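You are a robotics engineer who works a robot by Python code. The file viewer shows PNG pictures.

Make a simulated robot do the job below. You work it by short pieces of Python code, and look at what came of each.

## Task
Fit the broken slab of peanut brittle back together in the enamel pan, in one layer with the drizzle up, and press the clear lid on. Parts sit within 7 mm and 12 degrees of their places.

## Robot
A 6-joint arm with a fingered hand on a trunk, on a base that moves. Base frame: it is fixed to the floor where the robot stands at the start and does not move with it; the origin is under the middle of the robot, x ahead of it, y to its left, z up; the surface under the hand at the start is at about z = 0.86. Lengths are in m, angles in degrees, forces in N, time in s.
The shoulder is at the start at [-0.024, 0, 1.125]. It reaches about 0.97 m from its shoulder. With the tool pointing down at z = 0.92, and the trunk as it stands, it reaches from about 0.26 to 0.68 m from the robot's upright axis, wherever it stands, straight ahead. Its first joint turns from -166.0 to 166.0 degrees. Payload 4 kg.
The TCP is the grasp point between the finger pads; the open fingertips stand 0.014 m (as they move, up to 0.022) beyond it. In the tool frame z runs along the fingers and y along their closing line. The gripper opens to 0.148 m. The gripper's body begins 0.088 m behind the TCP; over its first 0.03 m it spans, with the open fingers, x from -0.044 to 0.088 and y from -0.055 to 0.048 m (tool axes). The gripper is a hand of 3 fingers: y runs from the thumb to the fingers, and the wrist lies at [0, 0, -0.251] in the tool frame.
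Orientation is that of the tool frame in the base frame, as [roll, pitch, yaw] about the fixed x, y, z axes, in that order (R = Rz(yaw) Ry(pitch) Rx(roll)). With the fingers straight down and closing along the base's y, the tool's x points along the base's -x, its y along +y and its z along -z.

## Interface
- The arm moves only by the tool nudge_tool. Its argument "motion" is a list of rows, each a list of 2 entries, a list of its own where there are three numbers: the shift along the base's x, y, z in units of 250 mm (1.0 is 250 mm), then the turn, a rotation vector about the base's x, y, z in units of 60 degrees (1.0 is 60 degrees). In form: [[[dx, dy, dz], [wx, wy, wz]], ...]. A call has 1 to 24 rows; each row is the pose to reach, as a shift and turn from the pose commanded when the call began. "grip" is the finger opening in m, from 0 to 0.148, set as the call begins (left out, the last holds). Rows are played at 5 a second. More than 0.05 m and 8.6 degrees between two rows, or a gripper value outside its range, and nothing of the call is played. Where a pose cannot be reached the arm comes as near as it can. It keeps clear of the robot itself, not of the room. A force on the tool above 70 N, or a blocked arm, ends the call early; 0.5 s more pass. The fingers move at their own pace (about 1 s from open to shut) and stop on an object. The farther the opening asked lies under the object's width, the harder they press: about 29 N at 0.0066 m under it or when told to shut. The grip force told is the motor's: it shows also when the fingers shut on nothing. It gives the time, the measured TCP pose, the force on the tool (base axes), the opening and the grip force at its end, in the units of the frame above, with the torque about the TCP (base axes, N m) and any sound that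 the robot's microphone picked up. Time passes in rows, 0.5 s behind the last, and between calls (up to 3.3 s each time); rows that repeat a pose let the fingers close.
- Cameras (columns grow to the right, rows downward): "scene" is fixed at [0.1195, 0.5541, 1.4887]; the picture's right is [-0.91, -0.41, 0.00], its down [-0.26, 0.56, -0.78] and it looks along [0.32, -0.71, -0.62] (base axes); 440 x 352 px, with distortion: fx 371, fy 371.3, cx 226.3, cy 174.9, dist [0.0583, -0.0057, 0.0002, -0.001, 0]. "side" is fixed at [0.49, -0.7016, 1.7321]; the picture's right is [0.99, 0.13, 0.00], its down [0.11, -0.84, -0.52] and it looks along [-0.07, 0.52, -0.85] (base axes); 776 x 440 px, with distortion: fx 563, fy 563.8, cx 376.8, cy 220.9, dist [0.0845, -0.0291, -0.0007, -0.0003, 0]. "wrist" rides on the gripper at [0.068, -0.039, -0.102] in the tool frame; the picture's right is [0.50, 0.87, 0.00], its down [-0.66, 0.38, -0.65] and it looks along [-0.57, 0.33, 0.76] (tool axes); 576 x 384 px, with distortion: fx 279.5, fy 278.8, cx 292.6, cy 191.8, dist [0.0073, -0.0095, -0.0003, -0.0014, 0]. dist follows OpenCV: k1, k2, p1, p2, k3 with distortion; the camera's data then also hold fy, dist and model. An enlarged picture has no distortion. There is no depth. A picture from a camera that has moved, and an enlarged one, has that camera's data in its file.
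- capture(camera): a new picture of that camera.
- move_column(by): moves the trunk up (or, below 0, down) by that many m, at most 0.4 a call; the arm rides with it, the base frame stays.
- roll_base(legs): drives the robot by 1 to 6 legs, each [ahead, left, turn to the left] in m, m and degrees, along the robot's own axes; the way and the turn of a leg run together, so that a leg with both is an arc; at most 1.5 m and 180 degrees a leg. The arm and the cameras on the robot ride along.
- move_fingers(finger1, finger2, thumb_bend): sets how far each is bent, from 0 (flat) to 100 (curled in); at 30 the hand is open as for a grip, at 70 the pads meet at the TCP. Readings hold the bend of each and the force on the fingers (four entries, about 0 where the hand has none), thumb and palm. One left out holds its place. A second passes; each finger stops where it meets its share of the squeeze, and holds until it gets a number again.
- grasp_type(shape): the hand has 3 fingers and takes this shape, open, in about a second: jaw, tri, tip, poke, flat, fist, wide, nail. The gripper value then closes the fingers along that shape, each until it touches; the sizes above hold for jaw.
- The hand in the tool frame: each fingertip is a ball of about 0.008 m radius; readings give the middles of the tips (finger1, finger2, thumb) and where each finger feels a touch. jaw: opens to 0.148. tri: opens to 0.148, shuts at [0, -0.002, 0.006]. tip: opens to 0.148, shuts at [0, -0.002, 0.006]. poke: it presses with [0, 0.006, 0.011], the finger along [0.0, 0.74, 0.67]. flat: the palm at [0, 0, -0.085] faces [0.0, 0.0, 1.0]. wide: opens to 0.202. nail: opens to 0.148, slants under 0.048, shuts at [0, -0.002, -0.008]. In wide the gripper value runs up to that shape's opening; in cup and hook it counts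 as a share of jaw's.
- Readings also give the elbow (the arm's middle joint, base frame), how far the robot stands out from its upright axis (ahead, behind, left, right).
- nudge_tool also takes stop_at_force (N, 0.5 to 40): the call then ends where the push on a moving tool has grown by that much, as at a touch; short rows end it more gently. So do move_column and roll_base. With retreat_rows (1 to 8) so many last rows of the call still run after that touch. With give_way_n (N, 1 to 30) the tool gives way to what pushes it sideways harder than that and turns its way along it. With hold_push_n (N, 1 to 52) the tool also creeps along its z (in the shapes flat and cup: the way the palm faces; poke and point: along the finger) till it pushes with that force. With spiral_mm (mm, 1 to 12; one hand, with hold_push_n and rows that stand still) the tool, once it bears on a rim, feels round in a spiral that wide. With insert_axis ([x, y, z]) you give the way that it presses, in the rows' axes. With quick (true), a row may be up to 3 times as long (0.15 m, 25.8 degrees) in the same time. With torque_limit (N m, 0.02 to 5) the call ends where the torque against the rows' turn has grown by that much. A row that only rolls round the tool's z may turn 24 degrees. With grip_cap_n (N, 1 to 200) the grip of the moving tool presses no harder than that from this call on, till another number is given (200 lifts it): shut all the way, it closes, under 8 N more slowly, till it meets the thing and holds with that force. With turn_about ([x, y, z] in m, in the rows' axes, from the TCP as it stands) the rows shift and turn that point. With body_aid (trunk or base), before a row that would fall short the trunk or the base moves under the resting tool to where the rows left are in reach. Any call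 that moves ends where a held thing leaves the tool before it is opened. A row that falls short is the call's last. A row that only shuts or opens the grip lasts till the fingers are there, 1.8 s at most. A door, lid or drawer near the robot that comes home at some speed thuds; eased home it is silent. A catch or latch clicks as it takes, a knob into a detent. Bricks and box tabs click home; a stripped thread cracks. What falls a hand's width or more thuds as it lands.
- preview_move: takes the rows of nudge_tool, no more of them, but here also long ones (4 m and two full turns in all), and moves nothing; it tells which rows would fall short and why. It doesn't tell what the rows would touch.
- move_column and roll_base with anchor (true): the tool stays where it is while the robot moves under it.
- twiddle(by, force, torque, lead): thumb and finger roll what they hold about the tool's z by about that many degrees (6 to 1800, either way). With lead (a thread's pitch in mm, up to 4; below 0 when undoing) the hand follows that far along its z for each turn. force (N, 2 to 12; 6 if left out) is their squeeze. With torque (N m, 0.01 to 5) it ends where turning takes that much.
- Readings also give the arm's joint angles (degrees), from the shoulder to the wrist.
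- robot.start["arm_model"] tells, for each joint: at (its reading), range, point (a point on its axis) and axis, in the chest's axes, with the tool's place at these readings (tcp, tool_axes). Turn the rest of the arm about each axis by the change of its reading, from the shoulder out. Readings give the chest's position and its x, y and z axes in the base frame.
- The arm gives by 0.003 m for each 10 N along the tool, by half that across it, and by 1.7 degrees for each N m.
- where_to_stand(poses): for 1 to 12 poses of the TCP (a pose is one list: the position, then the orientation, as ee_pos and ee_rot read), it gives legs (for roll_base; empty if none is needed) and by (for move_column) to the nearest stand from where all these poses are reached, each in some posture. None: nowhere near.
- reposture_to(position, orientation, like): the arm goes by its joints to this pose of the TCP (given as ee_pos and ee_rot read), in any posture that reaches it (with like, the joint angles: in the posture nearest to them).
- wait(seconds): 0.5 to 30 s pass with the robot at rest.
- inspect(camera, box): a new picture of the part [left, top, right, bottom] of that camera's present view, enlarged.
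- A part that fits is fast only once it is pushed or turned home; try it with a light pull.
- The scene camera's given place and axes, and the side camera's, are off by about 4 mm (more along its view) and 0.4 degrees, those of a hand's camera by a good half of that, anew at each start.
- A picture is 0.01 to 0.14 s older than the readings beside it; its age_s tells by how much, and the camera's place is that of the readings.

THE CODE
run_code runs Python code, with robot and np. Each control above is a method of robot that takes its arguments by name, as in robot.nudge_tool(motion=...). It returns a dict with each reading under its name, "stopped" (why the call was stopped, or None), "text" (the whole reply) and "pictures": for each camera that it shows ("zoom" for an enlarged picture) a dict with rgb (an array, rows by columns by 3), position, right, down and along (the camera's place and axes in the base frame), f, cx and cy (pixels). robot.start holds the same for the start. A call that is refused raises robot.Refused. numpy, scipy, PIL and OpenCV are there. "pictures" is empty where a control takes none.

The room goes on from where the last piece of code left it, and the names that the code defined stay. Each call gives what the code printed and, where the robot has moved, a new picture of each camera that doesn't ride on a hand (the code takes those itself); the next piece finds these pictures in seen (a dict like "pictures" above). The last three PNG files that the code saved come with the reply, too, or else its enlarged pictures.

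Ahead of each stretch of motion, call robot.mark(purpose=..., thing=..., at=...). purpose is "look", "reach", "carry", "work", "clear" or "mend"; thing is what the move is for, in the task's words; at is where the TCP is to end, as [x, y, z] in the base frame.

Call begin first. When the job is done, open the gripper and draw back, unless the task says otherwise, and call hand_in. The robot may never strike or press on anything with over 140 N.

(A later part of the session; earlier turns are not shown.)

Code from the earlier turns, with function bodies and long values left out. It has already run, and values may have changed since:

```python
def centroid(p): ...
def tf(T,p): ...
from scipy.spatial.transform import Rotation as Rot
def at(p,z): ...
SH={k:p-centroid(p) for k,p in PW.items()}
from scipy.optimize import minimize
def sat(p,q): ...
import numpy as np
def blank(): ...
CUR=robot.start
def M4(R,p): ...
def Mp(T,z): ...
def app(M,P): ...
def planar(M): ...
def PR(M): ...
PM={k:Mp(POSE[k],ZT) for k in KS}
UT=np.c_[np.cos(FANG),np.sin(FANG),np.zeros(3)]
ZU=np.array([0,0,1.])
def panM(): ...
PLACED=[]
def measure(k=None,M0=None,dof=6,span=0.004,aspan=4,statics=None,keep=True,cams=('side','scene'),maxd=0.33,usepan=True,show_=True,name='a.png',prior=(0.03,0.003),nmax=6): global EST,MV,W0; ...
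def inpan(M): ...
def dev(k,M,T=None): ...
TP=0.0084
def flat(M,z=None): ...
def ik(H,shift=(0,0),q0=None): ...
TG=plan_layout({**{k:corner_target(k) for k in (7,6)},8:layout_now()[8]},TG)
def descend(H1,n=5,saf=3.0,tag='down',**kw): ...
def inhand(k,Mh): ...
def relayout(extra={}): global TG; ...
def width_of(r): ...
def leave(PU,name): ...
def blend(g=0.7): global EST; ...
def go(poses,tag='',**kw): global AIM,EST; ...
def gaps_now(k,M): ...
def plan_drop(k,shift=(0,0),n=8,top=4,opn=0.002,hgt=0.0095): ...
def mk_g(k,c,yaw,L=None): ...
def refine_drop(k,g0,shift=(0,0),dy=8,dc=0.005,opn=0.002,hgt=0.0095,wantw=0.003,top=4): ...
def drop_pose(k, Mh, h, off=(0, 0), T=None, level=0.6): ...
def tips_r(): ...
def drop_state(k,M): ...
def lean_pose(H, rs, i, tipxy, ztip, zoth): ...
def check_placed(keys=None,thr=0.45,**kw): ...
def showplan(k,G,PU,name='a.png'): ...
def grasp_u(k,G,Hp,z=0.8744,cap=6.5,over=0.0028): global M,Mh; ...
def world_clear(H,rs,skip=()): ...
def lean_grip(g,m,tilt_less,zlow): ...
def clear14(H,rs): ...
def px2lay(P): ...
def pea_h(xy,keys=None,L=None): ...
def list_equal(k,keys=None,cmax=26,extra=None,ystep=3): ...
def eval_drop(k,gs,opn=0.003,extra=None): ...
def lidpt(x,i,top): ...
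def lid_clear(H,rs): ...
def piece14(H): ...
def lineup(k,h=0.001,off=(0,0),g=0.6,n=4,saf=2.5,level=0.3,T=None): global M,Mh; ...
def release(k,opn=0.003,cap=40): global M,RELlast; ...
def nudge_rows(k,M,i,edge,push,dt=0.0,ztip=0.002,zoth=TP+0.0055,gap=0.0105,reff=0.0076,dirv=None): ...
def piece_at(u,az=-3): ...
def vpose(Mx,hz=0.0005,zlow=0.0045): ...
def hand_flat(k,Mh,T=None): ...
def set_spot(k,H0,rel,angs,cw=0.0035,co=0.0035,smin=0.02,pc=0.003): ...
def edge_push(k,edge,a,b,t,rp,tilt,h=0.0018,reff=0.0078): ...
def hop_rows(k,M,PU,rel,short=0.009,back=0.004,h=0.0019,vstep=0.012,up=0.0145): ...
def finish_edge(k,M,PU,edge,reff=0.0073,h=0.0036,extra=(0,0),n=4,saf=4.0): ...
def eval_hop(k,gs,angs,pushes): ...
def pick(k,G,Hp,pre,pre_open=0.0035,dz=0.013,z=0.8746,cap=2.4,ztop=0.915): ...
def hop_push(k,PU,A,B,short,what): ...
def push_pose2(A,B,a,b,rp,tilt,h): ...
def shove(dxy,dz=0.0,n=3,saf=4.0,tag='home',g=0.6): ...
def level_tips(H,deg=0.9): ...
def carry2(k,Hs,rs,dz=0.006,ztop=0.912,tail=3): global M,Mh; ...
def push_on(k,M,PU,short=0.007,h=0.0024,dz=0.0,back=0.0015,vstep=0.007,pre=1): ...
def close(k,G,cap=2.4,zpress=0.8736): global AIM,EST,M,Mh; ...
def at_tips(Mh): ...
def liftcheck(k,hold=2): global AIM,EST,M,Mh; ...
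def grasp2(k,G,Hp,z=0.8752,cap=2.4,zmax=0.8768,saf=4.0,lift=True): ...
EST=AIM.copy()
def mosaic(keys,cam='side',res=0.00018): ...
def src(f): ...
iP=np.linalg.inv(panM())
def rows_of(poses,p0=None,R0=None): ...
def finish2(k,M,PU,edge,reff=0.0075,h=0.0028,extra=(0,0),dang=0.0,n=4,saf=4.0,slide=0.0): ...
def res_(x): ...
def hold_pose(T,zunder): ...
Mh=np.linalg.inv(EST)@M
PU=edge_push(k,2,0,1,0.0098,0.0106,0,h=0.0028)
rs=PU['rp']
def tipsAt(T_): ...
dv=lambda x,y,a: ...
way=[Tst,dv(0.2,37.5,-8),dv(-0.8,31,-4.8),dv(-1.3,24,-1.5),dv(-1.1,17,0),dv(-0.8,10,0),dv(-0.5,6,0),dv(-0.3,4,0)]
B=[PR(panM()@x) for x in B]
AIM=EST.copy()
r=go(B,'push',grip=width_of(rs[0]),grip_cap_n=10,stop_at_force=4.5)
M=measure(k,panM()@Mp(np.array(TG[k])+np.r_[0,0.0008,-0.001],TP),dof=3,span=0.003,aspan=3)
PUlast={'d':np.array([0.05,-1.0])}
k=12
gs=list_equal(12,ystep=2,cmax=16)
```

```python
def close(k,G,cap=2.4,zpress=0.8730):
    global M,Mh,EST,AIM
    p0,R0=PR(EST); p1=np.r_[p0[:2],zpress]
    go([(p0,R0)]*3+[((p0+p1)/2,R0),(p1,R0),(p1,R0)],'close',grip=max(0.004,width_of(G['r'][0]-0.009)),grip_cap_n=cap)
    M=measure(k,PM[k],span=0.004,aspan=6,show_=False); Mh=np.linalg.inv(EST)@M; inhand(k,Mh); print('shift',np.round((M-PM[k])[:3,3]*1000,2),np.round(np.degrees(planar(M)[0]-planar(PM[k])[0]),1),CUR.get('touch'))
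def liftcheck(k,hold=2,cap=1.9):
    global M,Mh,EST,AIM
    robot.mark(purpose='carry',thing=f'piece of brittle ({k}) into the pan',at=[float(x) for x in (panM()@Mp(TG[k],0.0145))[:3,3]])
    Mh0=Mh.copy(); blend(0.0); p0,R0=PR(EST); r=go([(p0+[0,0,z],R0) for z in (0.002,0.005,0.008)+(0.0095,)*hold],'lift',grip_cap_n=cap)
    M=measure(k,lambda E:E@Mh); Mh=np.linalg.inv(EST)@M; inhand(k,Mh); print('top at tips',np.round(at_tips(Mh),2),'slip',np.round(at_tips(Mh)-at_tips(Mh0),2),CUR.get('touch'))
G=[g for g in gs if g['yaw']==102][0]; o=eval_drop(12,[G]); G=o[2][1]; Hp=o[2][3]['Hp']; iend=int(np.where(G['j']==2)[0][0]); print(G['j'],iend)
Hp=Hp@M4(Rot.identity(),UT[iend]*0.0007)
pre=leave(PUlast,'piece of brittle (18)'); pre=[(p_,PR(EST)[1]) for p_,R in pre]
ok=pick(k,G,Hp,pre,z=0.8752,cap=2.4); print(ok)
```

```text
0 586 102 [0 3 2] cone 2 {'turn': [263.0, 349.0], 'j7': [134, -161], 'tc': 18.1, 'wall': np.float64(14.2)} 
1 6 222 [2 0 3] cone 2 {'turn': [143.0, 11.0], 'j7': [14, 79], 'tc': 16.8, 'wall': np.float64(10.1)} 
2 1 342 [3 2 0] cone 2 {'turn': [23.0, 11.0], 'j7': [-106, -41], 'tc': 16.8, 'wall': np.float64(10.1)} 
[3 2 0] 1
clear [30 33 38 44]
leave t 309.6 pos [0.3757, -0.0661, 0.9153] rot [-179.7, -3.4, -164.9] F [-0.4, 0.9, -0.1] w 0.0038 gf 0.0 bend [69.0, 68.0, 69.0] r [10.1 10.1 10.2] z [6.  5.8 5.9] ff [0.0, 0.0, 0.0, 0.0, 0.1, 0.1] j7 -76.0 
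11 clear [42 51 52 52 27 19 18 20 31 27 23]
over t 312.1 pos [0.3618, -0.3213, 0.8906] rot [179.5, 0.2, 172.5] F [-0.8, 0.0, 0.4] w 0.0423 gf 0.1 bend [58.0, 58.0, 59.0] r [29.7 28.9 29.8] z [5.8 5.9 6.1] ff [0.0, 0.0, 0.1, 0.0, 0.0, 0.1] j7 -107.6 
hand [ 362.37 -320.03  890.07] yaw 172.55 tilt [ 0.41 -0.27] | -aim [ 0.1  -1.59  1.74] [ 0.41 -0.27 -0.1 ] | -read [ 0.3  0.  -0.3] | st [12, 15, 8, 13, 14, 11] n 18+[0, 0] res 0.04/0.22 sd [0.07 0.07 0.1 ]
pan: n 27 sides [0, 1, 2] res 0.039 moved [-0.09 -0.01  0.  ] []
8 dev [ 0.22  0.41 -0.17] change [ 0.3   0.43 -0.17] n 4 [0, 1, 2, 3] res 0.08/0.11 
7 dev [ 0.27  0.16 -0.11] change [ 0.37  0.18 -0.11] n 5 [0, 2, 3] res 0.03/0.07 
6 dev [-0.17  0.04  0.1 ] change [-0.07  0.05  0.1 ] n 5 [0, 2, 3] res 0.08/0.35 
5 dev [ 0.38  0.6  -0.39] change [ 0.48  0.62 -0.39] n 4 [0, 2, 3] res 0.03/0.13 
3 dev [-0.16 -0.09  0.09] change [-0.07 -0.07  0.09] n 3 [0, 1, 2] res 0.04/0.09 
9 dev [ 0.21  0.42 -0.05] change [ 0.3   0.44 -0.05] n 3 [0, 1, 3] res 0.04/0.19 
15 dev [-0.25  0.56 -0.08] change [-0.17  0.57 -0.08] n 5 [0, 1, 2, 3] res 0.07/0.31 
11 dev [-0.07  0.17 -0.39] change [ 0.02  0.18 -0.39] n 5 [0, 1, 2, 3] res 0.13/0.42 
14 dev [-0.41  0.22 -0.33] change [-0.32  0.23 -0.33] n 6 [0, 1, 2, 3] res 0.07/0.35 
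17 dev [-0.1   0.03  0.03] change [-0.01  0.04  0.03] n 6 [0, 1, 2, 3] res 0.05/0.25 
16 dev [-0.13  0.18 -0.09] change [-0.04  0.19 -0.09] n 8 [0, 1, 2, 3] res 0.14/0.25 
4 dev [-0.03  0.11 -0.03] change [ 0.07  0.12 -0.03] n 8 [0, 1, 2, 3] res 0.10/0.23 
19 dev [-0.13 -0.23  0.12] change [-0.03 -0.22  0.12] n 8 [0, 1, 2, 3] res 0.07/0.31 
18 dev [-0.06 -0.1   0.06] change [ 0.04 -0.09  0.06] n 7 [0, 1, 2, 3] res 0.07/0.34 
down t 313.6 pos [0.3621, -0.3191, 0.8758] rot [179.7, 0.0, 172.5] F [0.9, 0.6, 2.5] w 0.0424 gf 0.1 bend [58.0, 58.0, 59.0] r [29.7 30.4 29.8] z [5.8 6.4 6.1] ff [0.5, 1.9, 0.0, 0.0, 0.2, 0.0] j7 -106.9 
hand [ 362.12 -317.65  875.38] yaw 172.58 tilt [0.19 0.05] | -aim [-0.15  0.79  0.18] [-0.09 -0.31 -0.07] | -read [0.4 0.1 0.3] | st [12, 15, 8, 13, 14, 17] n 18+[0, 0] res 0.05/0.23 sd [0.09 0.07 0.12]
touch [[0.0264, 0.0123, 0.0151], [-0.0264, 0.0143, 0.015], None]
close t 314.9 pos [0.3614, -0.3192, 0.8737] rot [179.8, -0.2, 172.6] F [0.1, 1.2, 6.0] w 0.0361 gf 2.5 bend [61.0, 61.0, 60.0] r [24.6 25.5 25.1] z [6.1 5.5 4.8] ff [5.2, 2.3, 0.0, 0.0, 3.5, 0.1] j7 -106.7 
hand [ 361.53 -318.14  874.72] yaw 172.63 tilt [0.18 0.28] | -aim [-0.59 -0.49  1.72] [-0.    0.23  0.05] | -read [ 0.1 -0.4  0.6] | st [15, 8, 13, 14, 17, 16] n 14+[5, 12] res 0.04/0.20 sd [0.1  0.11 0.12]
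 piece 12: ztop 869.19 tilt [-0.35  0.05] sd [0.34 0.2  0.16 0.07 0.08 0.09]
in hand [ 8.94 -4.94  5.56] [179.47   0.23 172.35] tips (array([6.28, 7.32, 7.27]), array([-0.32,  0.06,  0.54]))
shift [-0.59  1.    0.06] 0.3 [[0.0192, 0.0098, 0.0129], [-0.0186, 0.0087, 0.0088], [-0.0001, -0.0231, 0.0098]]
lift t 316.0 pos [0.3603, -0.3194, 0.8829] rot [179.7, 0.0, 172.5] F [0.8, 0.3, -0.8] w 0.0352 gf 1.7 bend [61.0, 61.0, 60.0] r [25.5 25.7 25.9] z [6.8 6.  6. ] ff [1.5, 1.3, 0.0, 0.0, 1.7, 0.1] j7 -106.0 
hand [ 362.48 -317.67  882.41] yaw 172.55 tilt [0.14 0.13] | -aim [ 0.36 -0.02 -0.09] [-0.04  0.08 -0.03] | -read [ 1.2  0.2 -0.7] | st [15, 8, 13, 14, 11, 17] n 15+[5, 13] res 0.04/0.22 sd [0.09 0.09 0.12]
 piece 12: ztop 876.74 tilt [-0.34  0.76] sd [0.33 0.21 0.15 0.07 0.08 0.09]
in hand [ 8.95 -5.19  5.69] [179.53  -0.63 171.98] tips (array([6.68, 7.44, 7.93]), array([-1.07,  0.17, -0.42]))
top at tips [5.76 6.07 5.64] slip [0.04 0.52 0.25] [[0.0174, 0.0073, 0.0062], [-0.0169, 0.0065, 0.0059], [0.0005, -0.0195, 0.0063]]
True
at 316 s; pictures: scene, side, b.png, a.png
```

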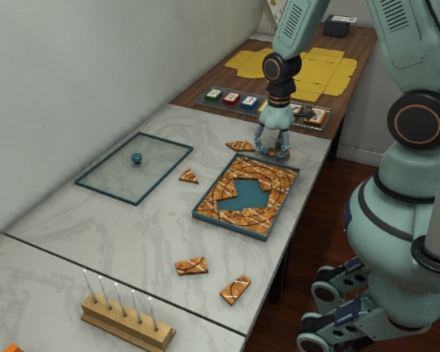

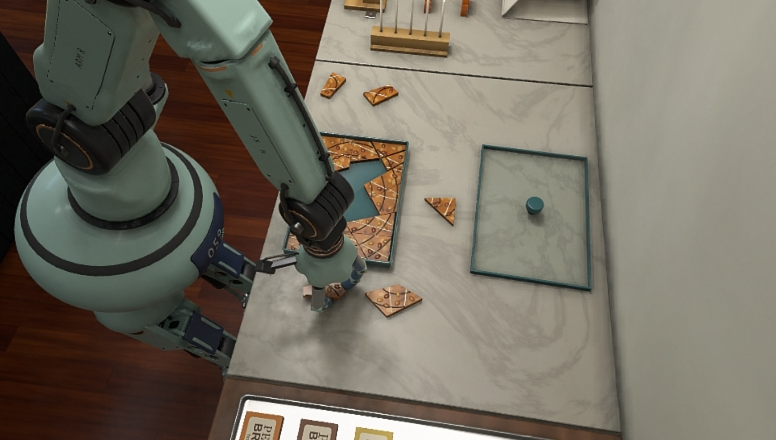

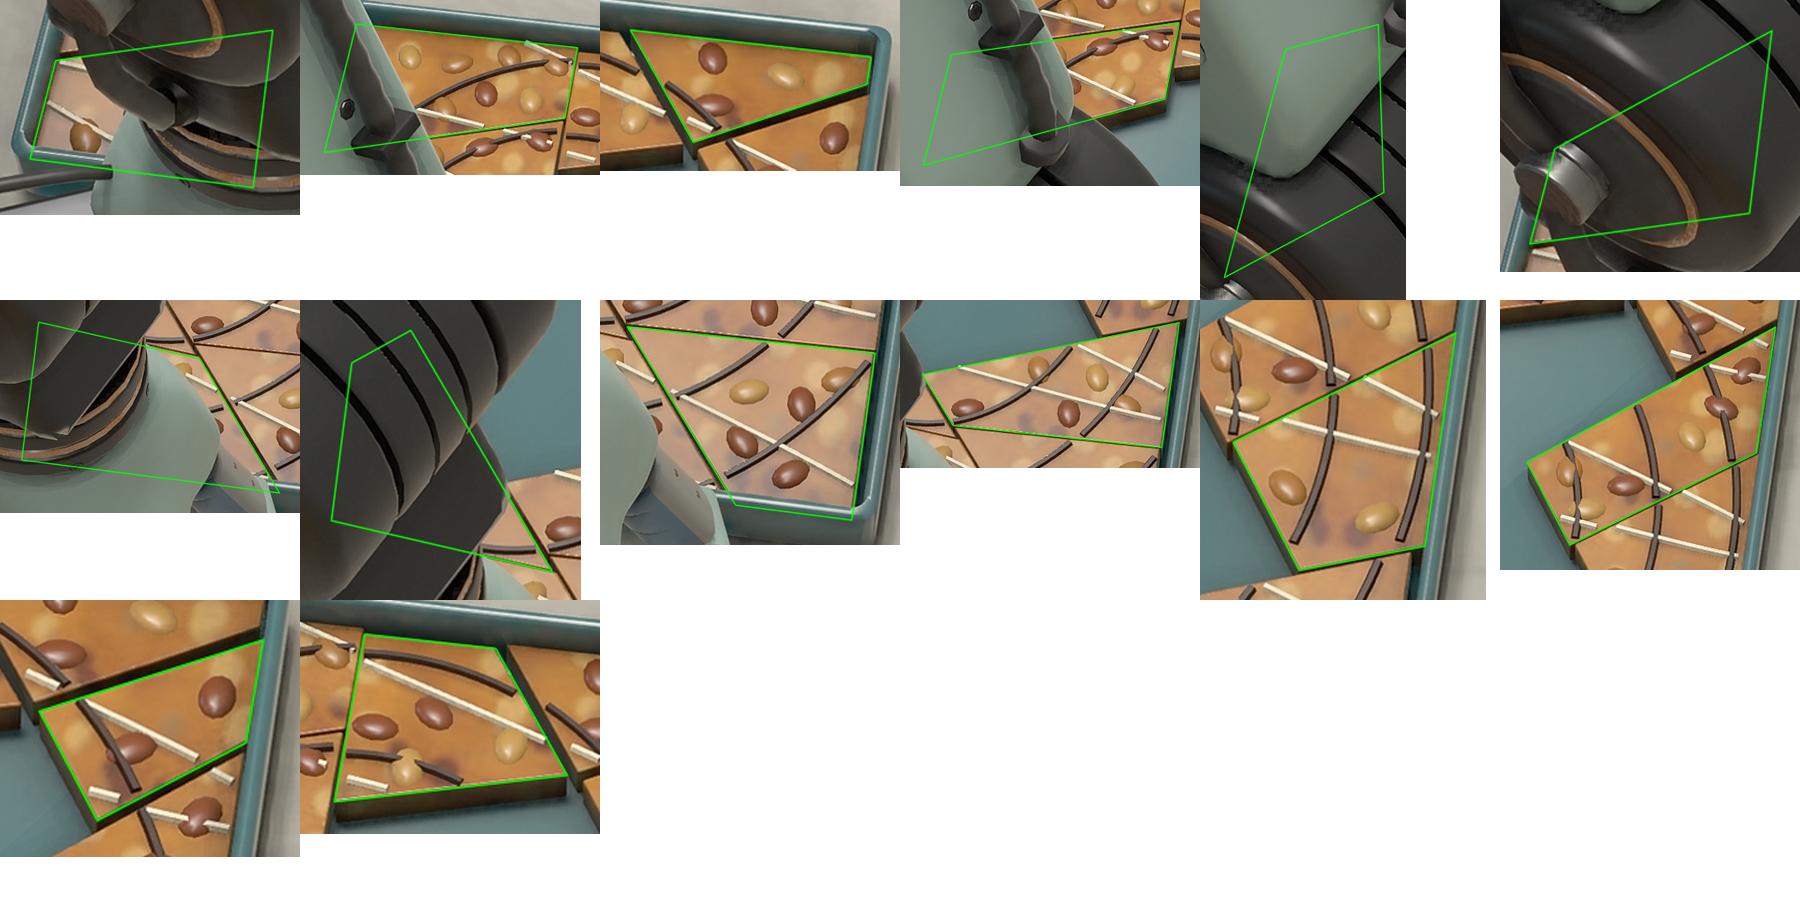

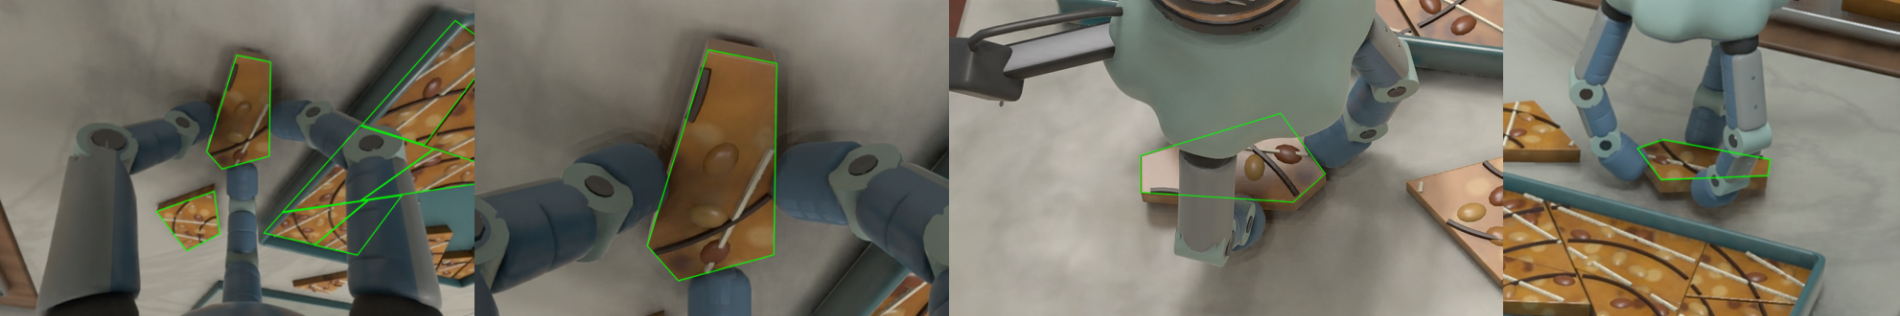

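```python
off12=np.array([0.00025,0.00055])
Hs=drop_pose(k,Mh,0.002,off=off12)
okc=carry2(k,Hs,tips_r(),dz=0.003,ztop=0.907,tail=2.5); print(okc)
if okc: drop_state(k,M); print(np.round(at_tips(Mh),2),CUR.get('touch'))
```

```text
13 clear [22 25 10 10 10 27 33 29 26 24 23 17 14]
carry t 318.9 pos [0.401, -0.058, 0.8912] rot [179.4, 0.1, 161.0] F [-0.1, -0.2, 0.0] w 0.036 gf 2.1 bend [61.0, 61.0, 60.0] r [25.5 25.3 25.9] z [6.8 5.8 6. ] ff [0.7, 1.2, 0.0, 0.1, 1.5, 0.0] j7 -42.0 
hand [402.1  -55.67 892.41] yaw 161.18 tilt [ 0.39 -0.4 ] | -aim [1.43 0.36 0.24] [0.18 0.02 0.34] | -read [1.1 0.5 0.9] | st [19, 4, 18, 6, 16, 10] n 17+[3, 8] res 0.03/0.11 sd [0.08 0.1  0.13]
 piece 12: ztop 886.44 tilt [ 1.69 -0.37] sd [0.59 0.27 0.28 0.06 0.14 0.15]
in hand [ 9.2  -5.4   5.89] [-178.73   -0.28  172.23] tips (array([6.69, 7.5 , 7.75]), array([-1.39, -0.05,  0.4 ]))
[-0.89  0.34  0.08] ({6: np.float64(3.36), 5: np.float64(2.74), 4: np.float64(1.37), 19: np.float64(0.71), 18: np.float64(2.04)}, {})
True
dev [-0.89  0.34  0.08] underside over tops [4.5 4.7 5.1 5.8 5. ] tips over tops [5.4 5.6 5.2] 
  gaps ({6: np.float64(3.36), 5: np.float64(2.74), 4: np.float64(1.37), 19: np.float64(0.71), 18: np.float64(2.04)}, {}) hand to wall 12.4
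[5.52 5.77 6.24] [[0.0177, 0.0066, 0.0058], [-0.0174, 0.0071, 0.0057], [0.0007, -0.0195, 0.0058]]
at 319 s; pictures: scene, side, a.png
```

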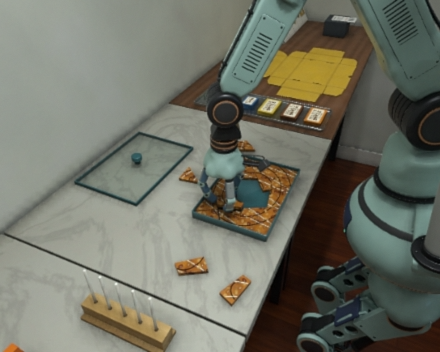

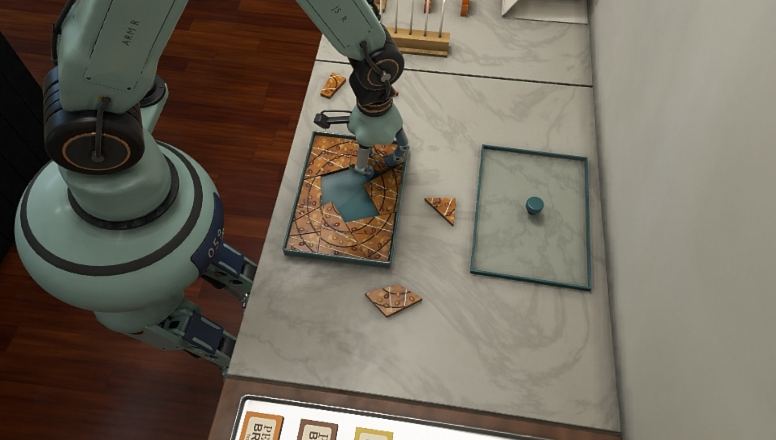

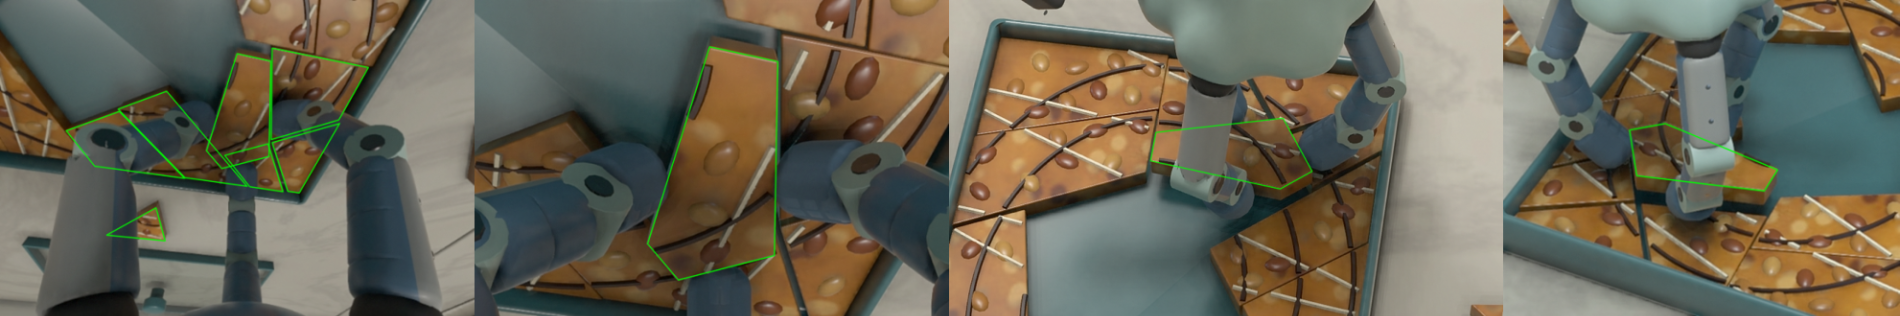

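```python
check_placed([5,4,19,18],thr=0.35,name='b.png')
def best_spot(k,bias=0.0,T0=None,lim=0.006):
    T0=np.array(TG[k] if T0 is None else T0,float); nb=[o_ for o_ in PLACED if sat(tf(T0,SH[k]),tf(inpan(PM[o_]),SH[o_]))<0.012]; P_={o_:tf(inpan(PM[o_]),SH[o_]) for o_ in nb}
    def f(x):
        q=tf(T0+x/[30,1000,1000],SH[k]); g=np.array([sat(q,P_[o_]) for o_ in nb]); return np.log(np.exp(-g/0.0004).sum())+0.004*(x**2).sum()+(np.maximum(0,np.linalg.norm(x[1:])-lim*1000))**2
    x=minimize(f,np.zeros(3),method='Nelder-Mead',options=dict(xatol=0.01,fatol=1e-4,initial_simplex=np.vstack([np.zeros(3),np.eye(3)*0.7]))).x; T=T0+x/[30,1000,1000]
    print('spot',np.round(x*[1/30*57.3,1,1],2),{o_:round(sat(tf(T,SH[k]),P_[o_])*1000,2) for o_ in nb}); T[0]+=np.radians(bias); return T
def aim_drop(k,T,h,tilt,free,level=0.5):
    H=iP@drop_pose(k,Mh,0.002,T=T,level=level); tp=UT*tips_r()[:,None]+ZU*0.006; B=app(H,tp); sup=[i for i in range(3) if i not in free]
    if tilt and free:
        v=B[free].mean(0)-B[sup].mean(0); v[2]=0
        if len(sup)==2: ax=B[sup[1]]-B[sup[0]]; ax[2]=0; ax/=np.linalg.norm(ax); v-=ax*(v@ax)
        v/=np.linalg.norm(v); H[:3,:3]=Rot.from_rotvec(np.cross([0,0,1],v)*np.radians(tilt)).as_matrix()@H[:3,:3]
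    c=app(H@Mh,np.array([[0,0,-TP*0.75]]))[0]; H[:2,3]+=np.array(T[1:])-c[:2]
    H[2,3]+=TP+h+0.008-app(H,tp)[sup,2].min(); return panM()@H
def state2(k):
    q=app(iP@M,at(SH[k],-TP)); bz=app(iP@EST,UT*tips_r()[:,None]+ZU*0.006)[:,2]-0.008-TP
    g={o_:round(float(sat(q[:,:2],tf(inpan(PM[o_]),SH[o_])))*1000,2) for o_ in PLACED}
    print('dev',dev(k,M),'under',np.round((q[:,2]-TP)*1000,1),'tips',np.round(bz*1000,1),'gaps at underside',{o_:x for o_,x in g.items() if x<4.5},'at_tips',np.round(at_tips(Mh),2),CUR.get('touch')); return min(g.values())
def lineup2(k,T,h,tilt,free,g=0.6,n=3,saf=2.5,level=0.5):
    global M,Mh
    Hs=aim_drop(k,T,h,tilt,free,level); print('aim under',np.round((app(iP@Hs@Mh,at(SH[k],-TP))[:,2]-TP)*1000,1)); blend(g); descend(Hs,n=n,saf=saf,tag='line up')
    M=measure(k,lambda E:E@Mh,span=0.001,aspan=1); Mh=np.linalg.inv(EST)@M; inhand(k,Mh); return state2(k)
T12=best_spot(12,bias=0.3)
lineup2(12,T12,0.0022,2.0,[2])
```

```text
pan: n 25 sides [0, 1, 2, 3] res 0.039 moved [ 0.09  0.   -0.  ] []
5 dev [ 0.43  0.33 -0.3 ] change [ 0.43  0.34 -0.3 ] n 7 [0, 1, 2, 3] res 0.11/0.27 
4 dev [0.1  0.11 0.01] change [0.1  0.12 0.01] n 7 [0, 1, 2, 3] res 0.08/0.21 
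19 dev [-0.09 -0.36  0.03] change [-0.08 -0.35  0.03] n 5 [0, 1, 2, 3] res 0.09/0.27 
18 dev [-0.03  0.29  0.08] change [-0.02  0.3   0.08] n 4 [1, 2, 3] res 0.05/0.11 
  updated 5
  updated 19
spot [0.58 0.49 0.8 ] {6: np.float64(3.25), 5: np.float64(1.93), 4: np.float64(2.0), 19: np.float64(2.11), 18: np.float64(2.42)}
aim under [0.7 1.  1.6 2.7 1.4]
line up t 319.8 pos [0.3983, -0.0575, 0.8901] rot [178.6, 0.2, 161.7] F [0.1, 0.0, 0.1] w 0.036 gf 1.8 bend [61.0, 61.0, 60.0] r [25.5 25.3 25.9] z [6.8 5.8 6. ] ff [0.8, 1.3, 0.0, 0.0, 1.5, 0.0] j7 -43.8 
hand [400.5  -56.43 889.02] yaw 161.63 tilt [ 0.99 -0.71] | -aim [-0.19 -0.09  0.04] [-0.26 -0.06 -0.34] | -read [ 1.7  0.2 -1. ] | st [4, 19, 18, 6, 16, 10] n 21+[3, 9] res 0.05/0.28 sd [0.08 0.09 0.13]
 piece 12: ztop 882.98 tilt [ 2.41 -1.26] sd [0.64 0.28 0.31 0.08 0.14 0.16]
in hand [ 9.18 -5.39  5.87] [-178.49    0.28  172.44] tips (array([6.68, 7.52, 7.74]), array([-1.38, -0.45,  0.41]))
dev [0.73 1.14 0.32] under [0.4 1.4 2.1 2.9 1. ] tips [2.1 2.4 1.5] gaps at underside {6: 3.34, 5: 1.94, 4: 2.0, 19: 2.19, 18: 2.2} at_tips [5.49 5.45 6.22] [[0.0175, 0.0066, 0.006], [-0.0171, 0.0067, 0.0062], [0.0007, -0.0193, 0.0063]]
at 320 s; pictures: scene, side, b.png, a.png
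```

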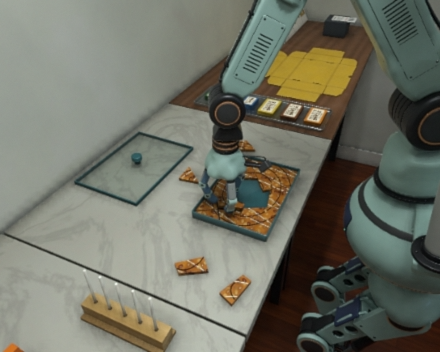

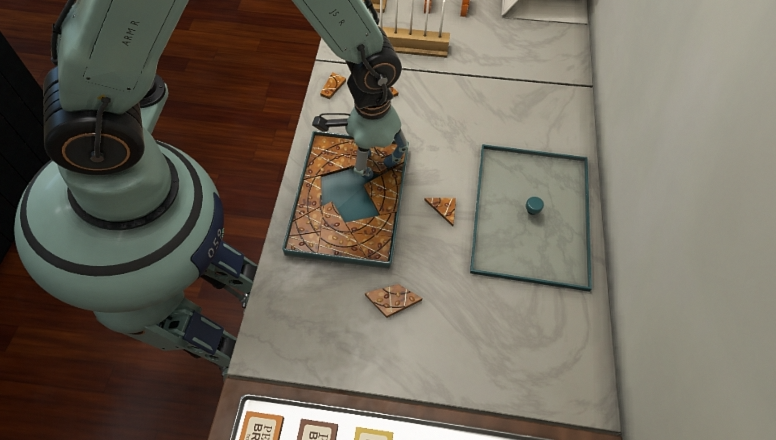

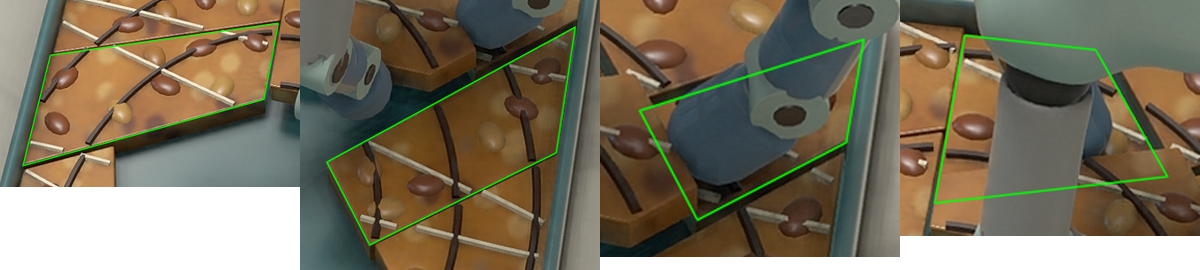

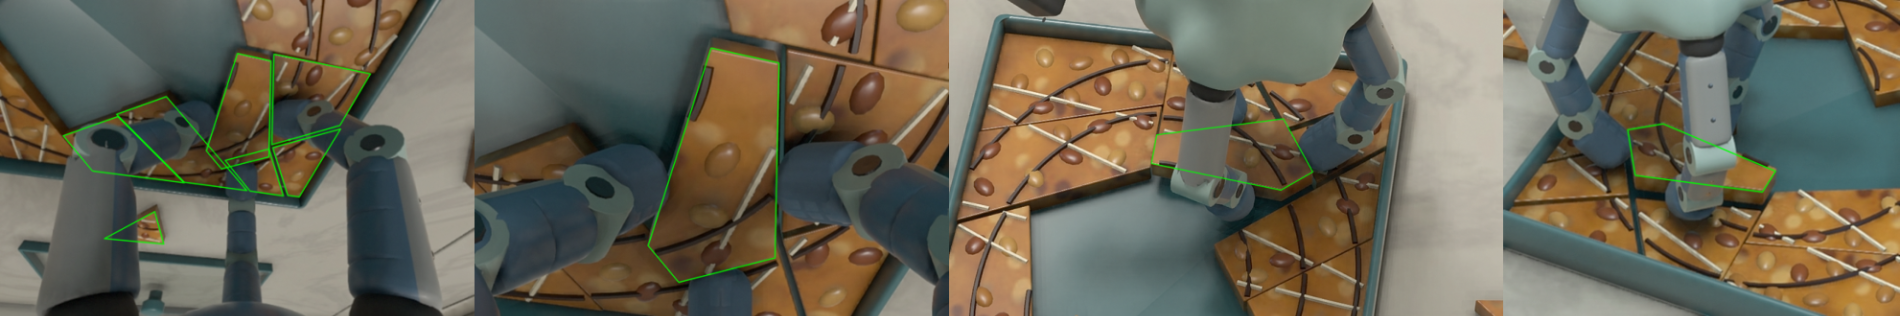

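```python
release(k,0.004); print(np.round((app(iP@M,at(SH[k],0))[:,2]-TP)*1000,1))
```

```text
release t 320.8 pos [0.3984, -0.0574, 0.8903] rot [178.6, 0.2, 161.7] F [0.2, 0.4, -0.7] w 0.0424 gf 0.1 bend [59.0, 59.0, 59.0] r [27.8 28.6 29.1] z [5.1 6.8 5.9] ff [0.0, 0.1, 0.0, 0.0, 0.0, 0.0] j7 -43.8 
hand [400.63 -56.56 889.25] yaw 161.66 tilt [ 1.06 -0.63] | -aim [ 0.13 -0.12  0.23] [0.07 0.08 0.03] | -read [ 1.7  0.1 -0.9] | st [4, 19, 18, 6, 16, 10] n 25+[4, 9] res 0.05/0.22 sd [0.08 0.08 0.12]
 piece 12: ztop 873.13 tilt [0.01 0.09] sd [0.36 0.18 0.16 0.05 0.08 0.1 ]
[ 0.01  0.72 -0.15] moved [-0.72 -0.42 -0.47] ({6: np.float64(3.61), 5: np.float64(2.34), 4: np.float64(1.54), 19: np.float64(1.95), 18: np.float64(2.04)}, {}) None
[0.2 0.1 0.1 0.1 0.2]
at 321 s; pictures: scene, side, a.png
```

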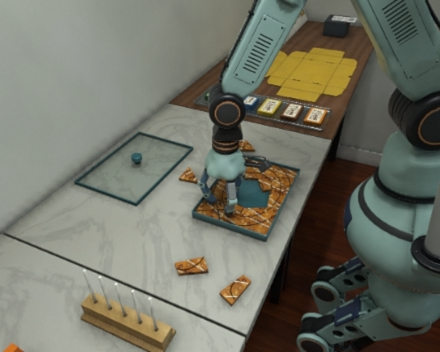

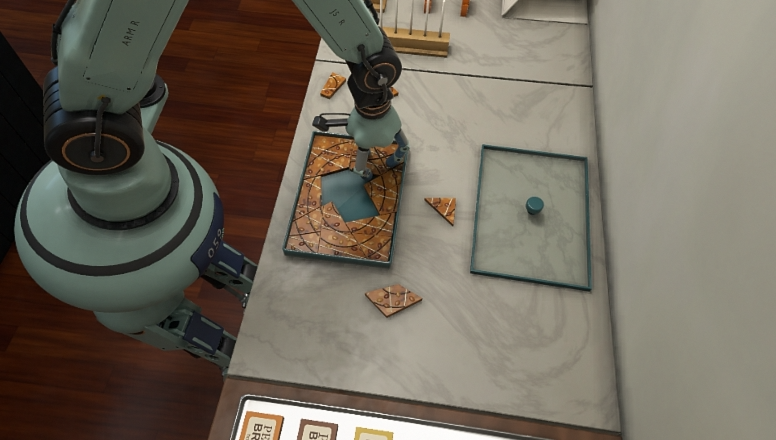

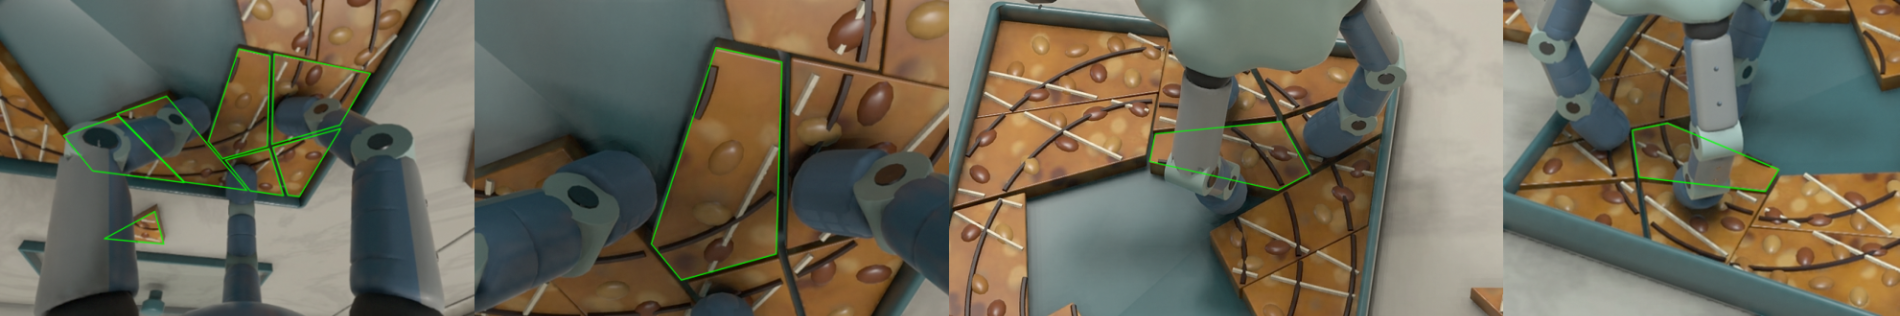

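```python
M=flat(M); rows,d=nudge_rows(k,M,2,0,0.0030,dt=0.003,ztip=0.0026,zoth=TP+0.005,dirv=(-0.05,-1))
for p_,R in rows:
    q=ik(M4(R,p_)); print(np.round(p_,4),np.round(q[0] if isinstance(q,tuple) else q))
p0,R0=PR(EST); print(robot.preview_move(motion=rows_of(rows,p0,R0))['text'][:200]); print([round(np.degrees((b[1]*a[1].inv()).magnitude()),1) for a,b in zip([PR(EST)]+rows,rows)])
```

```text
lean 13 at [-32.3 -55. ] of 42 59 clear [[11.4, 3.2], [10.7, 0.2], [11.1, -2.0], [11.2, -2.6], [10.9, -0.8], [10.8, 1.3]]
[ 0.4021 -0.057   0.8909] [-23.  21. 126.  -2.  24. -47.]
[ 0.4034 -0.0571  0.8901] [-20.  21. 128.  11.  19. -62.]
[ 0.4031 -0.0579  0.8889] [-17.  20. 130.  29.  17. -82.]
[ 0.403  -0.0583  0.8884] [-16.  20. 131.  38.  16. -92.]
[ 0.4034 -0.0555  0.8884] [-17.  20. 131.  38.  16. -91.]
[ 0.4036 -0.0525  0.8884] [-17.  20. 131.  37.  16. -90.]
every row is in reach
fingertips at the last pose, as now bent (base frame): [[0.383, -0.032, 0.885], [0.431, -0.048, 0.885], [0.394, -0.079, 0.875]]
[np.float64(1.6), np.float64(5.2), np.float64(4.7), np.float64(1.9), np.float64(0.0), np.float64(0.0)]
at 321 s; pictures: scene, side
```

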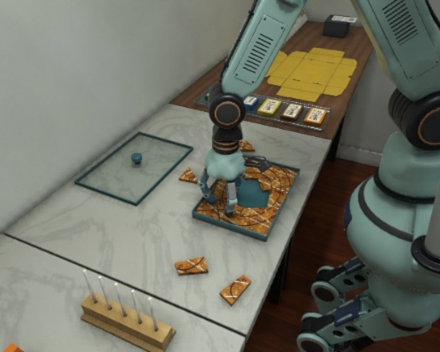

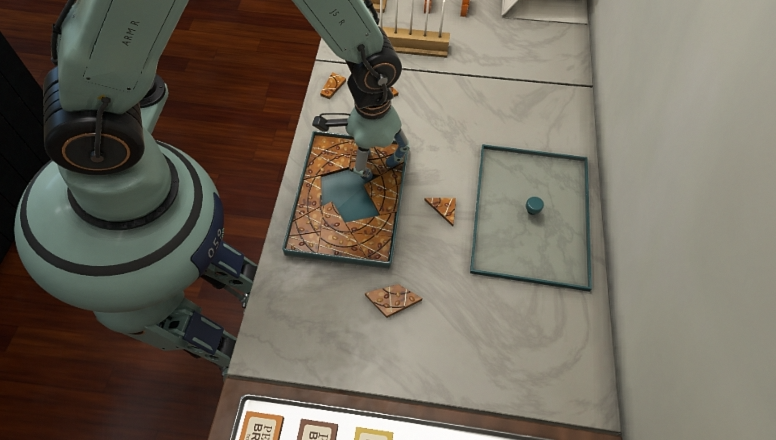

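```python
rows,d=nudge_rows(k,M,2,0,0.0030,dt=-0.006,ztip=0.0028,zoth=TP+0.005,dirv=(-0.08,-1))
robot.mark(purpose='work',thing='nudge piece of brittle (12) against its neighbours',at=[float(x) for x in rows[-1][0]])
blend(0.3); r=go(rows,'nudge',stop_at_force=3.5)
M=measure(k,M,dof=3,span=0.004,aspan=4); print(dev(k,M),gaps_now(k,M),CUR.get('touch'))
```

```text
lean 13 at [-23.3 -56.2] of 33 59 clear [[14.6, 3.2], [17.7, 3.8], [18.3, 3.8], [18.5, 3.8], [18.2, 3.8], [18.0, 3.8]]
nudge t 322.5 pos [0.3943, -0.0535, 0.8874] rot [165.4, 0.0, 162.0] F [0.9, -0.6, 0.7] w 0.043 gf 0.0 bend [59.0, 59.0, 58.0] r [27.8 28.5 30.2] z [5.1 6.6 6.2] ff [0.1, 0.0, 0.0, 0.0, 0.0, 0.0] j7 -92.2 
hand [395.11 -51.64 887.23] yaw 162.21 tilt [13.91 -4.35] | -aim [ 0.33 -0.47 -1.2 ] [0.29 0.17 0.61] | -read [ 1.3 -0.1 -0.5] | st [18, 19, 4, 6, 16, 10] n 21+[5, 8] res 0.06/0.37 sd [0.1  0.11 0.11]
 piece 12: ztop 873.00 tilt [0. 0.] sd [0.17 0.07 0.08]
[-0.26 -1.8   0.81] ({6: np.float64(0.86), 5: np.float64(2.71), 4: np.float64(3.46), 19: np.float64(0.03), 18: np.float64(0.19)}, {}) None
at 323 s; pictures: scene, side, a.png
```

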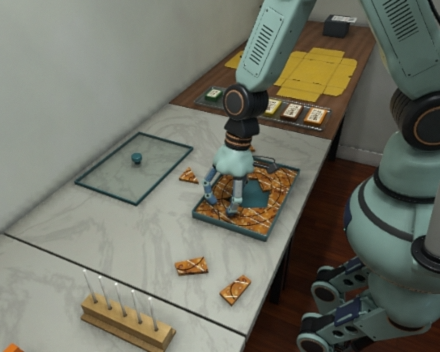

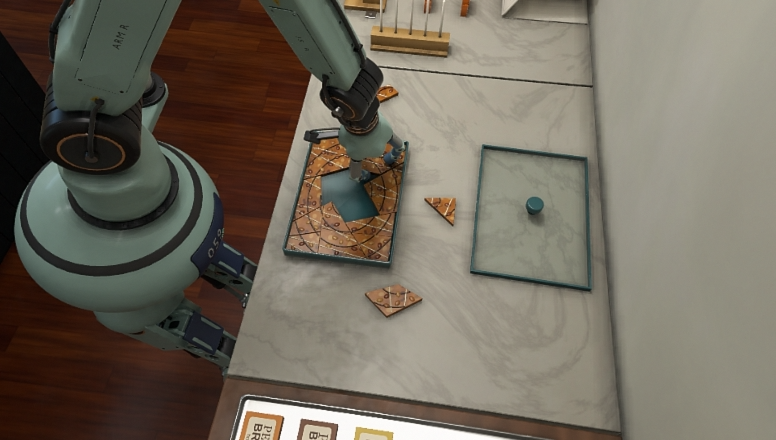

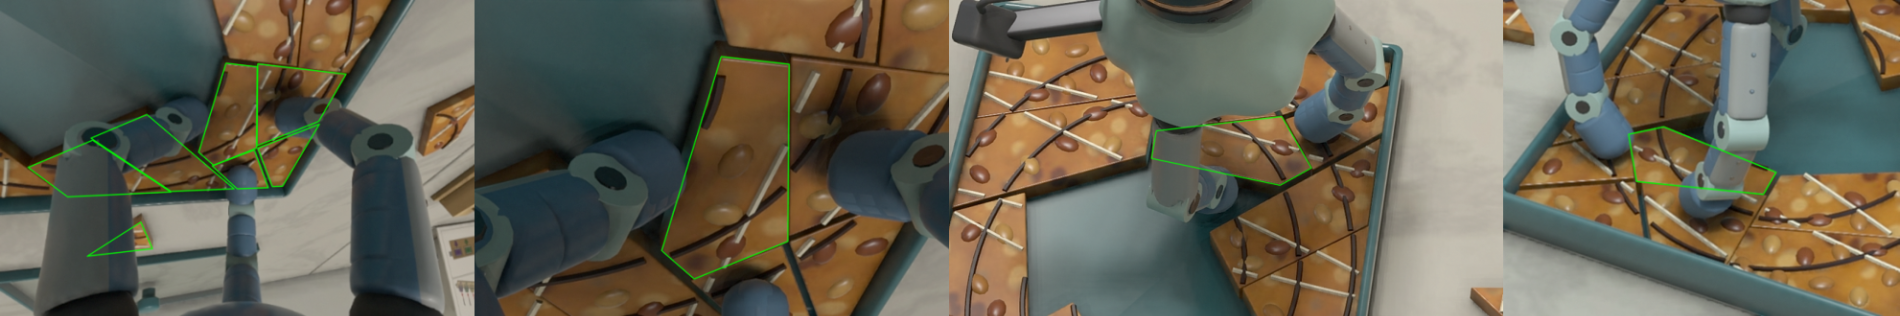

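```python
PM[k]=flat(M); PLACED.append(k); PUlast={'d':d}; RELlast=tips_r(); check_placed([18,19,6,12],thr=0.35,name='b.png'); relayout()
k=2; gs=list_equal(2,ystep=2,cmax=16); print(np.round(tf(TG[2],SH[2])*1000,1),np.round(centroid(tf(TG[2],SH[2]))*1000,1)); best_spot(2)
```

```text
pan: n 22 sides [0, 1, 2, 3] res 0.035 moved [-0.01  0.01 -0.  ] []
18 dev [-0.1  -0.9  -0.33] change [-0.09 -0.9  -0.33] n 2 [1, 2] res 0.02/0.03 
19 dev [-0.29 -0.55  0.39] change [-0.2  -0.2   0.35] n 6 [0, 1, 2, 3] res 0.10/0.27 
6 dev [-0.12  0.46  0.1 ] change [-0.11  0.46  0.1 ] n 3 [0, 1, 3] res 0.01/0.04 
12 dev [-0.24 -1.86  0.96] change [ 0.02 -0.07  0.15] n 9 [0, 1, 2, 3, 4] res 0.10/0.32 
  updated 6
  updated 19
  updated 18
2 dev [0.1 0.9] 0.2 {1: 1.4, 11: 2.7, 17: 1.4, 16: 2.2, 4: 2.5}
1 dev [1.  1.2] -0.1 {11: 2.1, 2: 1.4, 4: 1.9, 10: 1.5, 13: 2.5, 16: 3.4}
13 dev [ 0.  -1.3] -0.3 {1: 2.5, 3: 1.4, 5: 1.4, 9: 1.8, 10: 1.7, 11: 2.6, 12: 1.7}
yaw 0 r [28. 28. 28.] edges [0 3 2] inc [30.  2. 21.] marg [29. 16. 27.] cone 10 bary [0.43 0.13 0.44] peanut [0.  3.6 0.4]
yaw 2 r [28. 28. 28.] edges [0 3 2] inc [32.  0. 19.] marg [28. 15. 28.] cone 12 bary [0.42 0.13 0.45] peanut [0.  3.6 0.8]
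yaw 4 r [28. 28. 28.] edges [0 3 2] inc [34.  2. 17.] marg [27. 14. 29.] cone 14 bary [0.42 0.13 0.45] peanut [0.  3.6 1.3]
yaw 54 r [28. 28. 28.] edges [1 0 2] inc [12. 36. 33.] marg [11. 24. 29.] cone 16 bary [0.08 0.45 0.47] peanut [0.  0.  3.1]
yaw 56 r [28. 28. 28.] edges [1 0 2] inc [10. 34. 35.] marg [13. 24. 28.] cone 14 bary [0.09 0.45 0.46] peanut [0.  0.  3.4]
yaw 58 r [28. 28. 28.] edges [1 0 2] inc [ 8. 32. 37.] marg [14. 25. 27.] cone 14 bary [0.1  0.45 0.45] peanut [0.  0.  3.5]
yaw 60 r [29. 29. 29.] edges [1 0 2] inc [ 6. 30. 39.] marg [12. 25. 26.] cone 14 bary [0.1  0.46 0.44] peanut [0.  0.  3.6]
yaw 110 r [28. 28. 28.] edges [2 0 3] inc [31. 20. 12.] marg [24. 28. 14.] cone 14 bary [0.44 0.46 0.11] peanut [0.  0.  2.5]
yaw 112 r [28. 28. 28.] edges [2 0 3] inc [29. 22. 10.] marg [25. 29. 16.] cone 12 bary [0.44 0.45 0.11] peanut [0. 0. 3.]
yaw 114 r [28. 28. 28.] edges [2 0 3] inc [27. 24.  8.] marg [25. 30. 17.] cone 8 bary [0.44 0.45 0.11] peanut [0.  0.  3.4]
yaw 116 r [28. 28. 28.] edges [2 0 3] inc [25. 26.  6.] marg [26. 31. 18.] cone 6 bary [0.44 0.44 0.12] peanut [0.  0.  3.5]
yaw 118 r [28. 28. 28.] edges [2 0 3] inc [23. 28.  4.] marg [27. 30. 18.] cone 6 bary [0.44 0.44 0.12] peanut [0.  0.  3.6]
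[[-40.2   3.3]
 [ 13.4  34.3]
 [ -3.1  57.2]
 [-60.   35.2]] [-23.7  31.8]
spot [-0.28  0.44 -0.53] {11: np.float64(2.65), 17: np.float64(1.92), 16: np.float64(2.42), 4: np.float64(1.92)}
at 323 s; pictures: b.png
```

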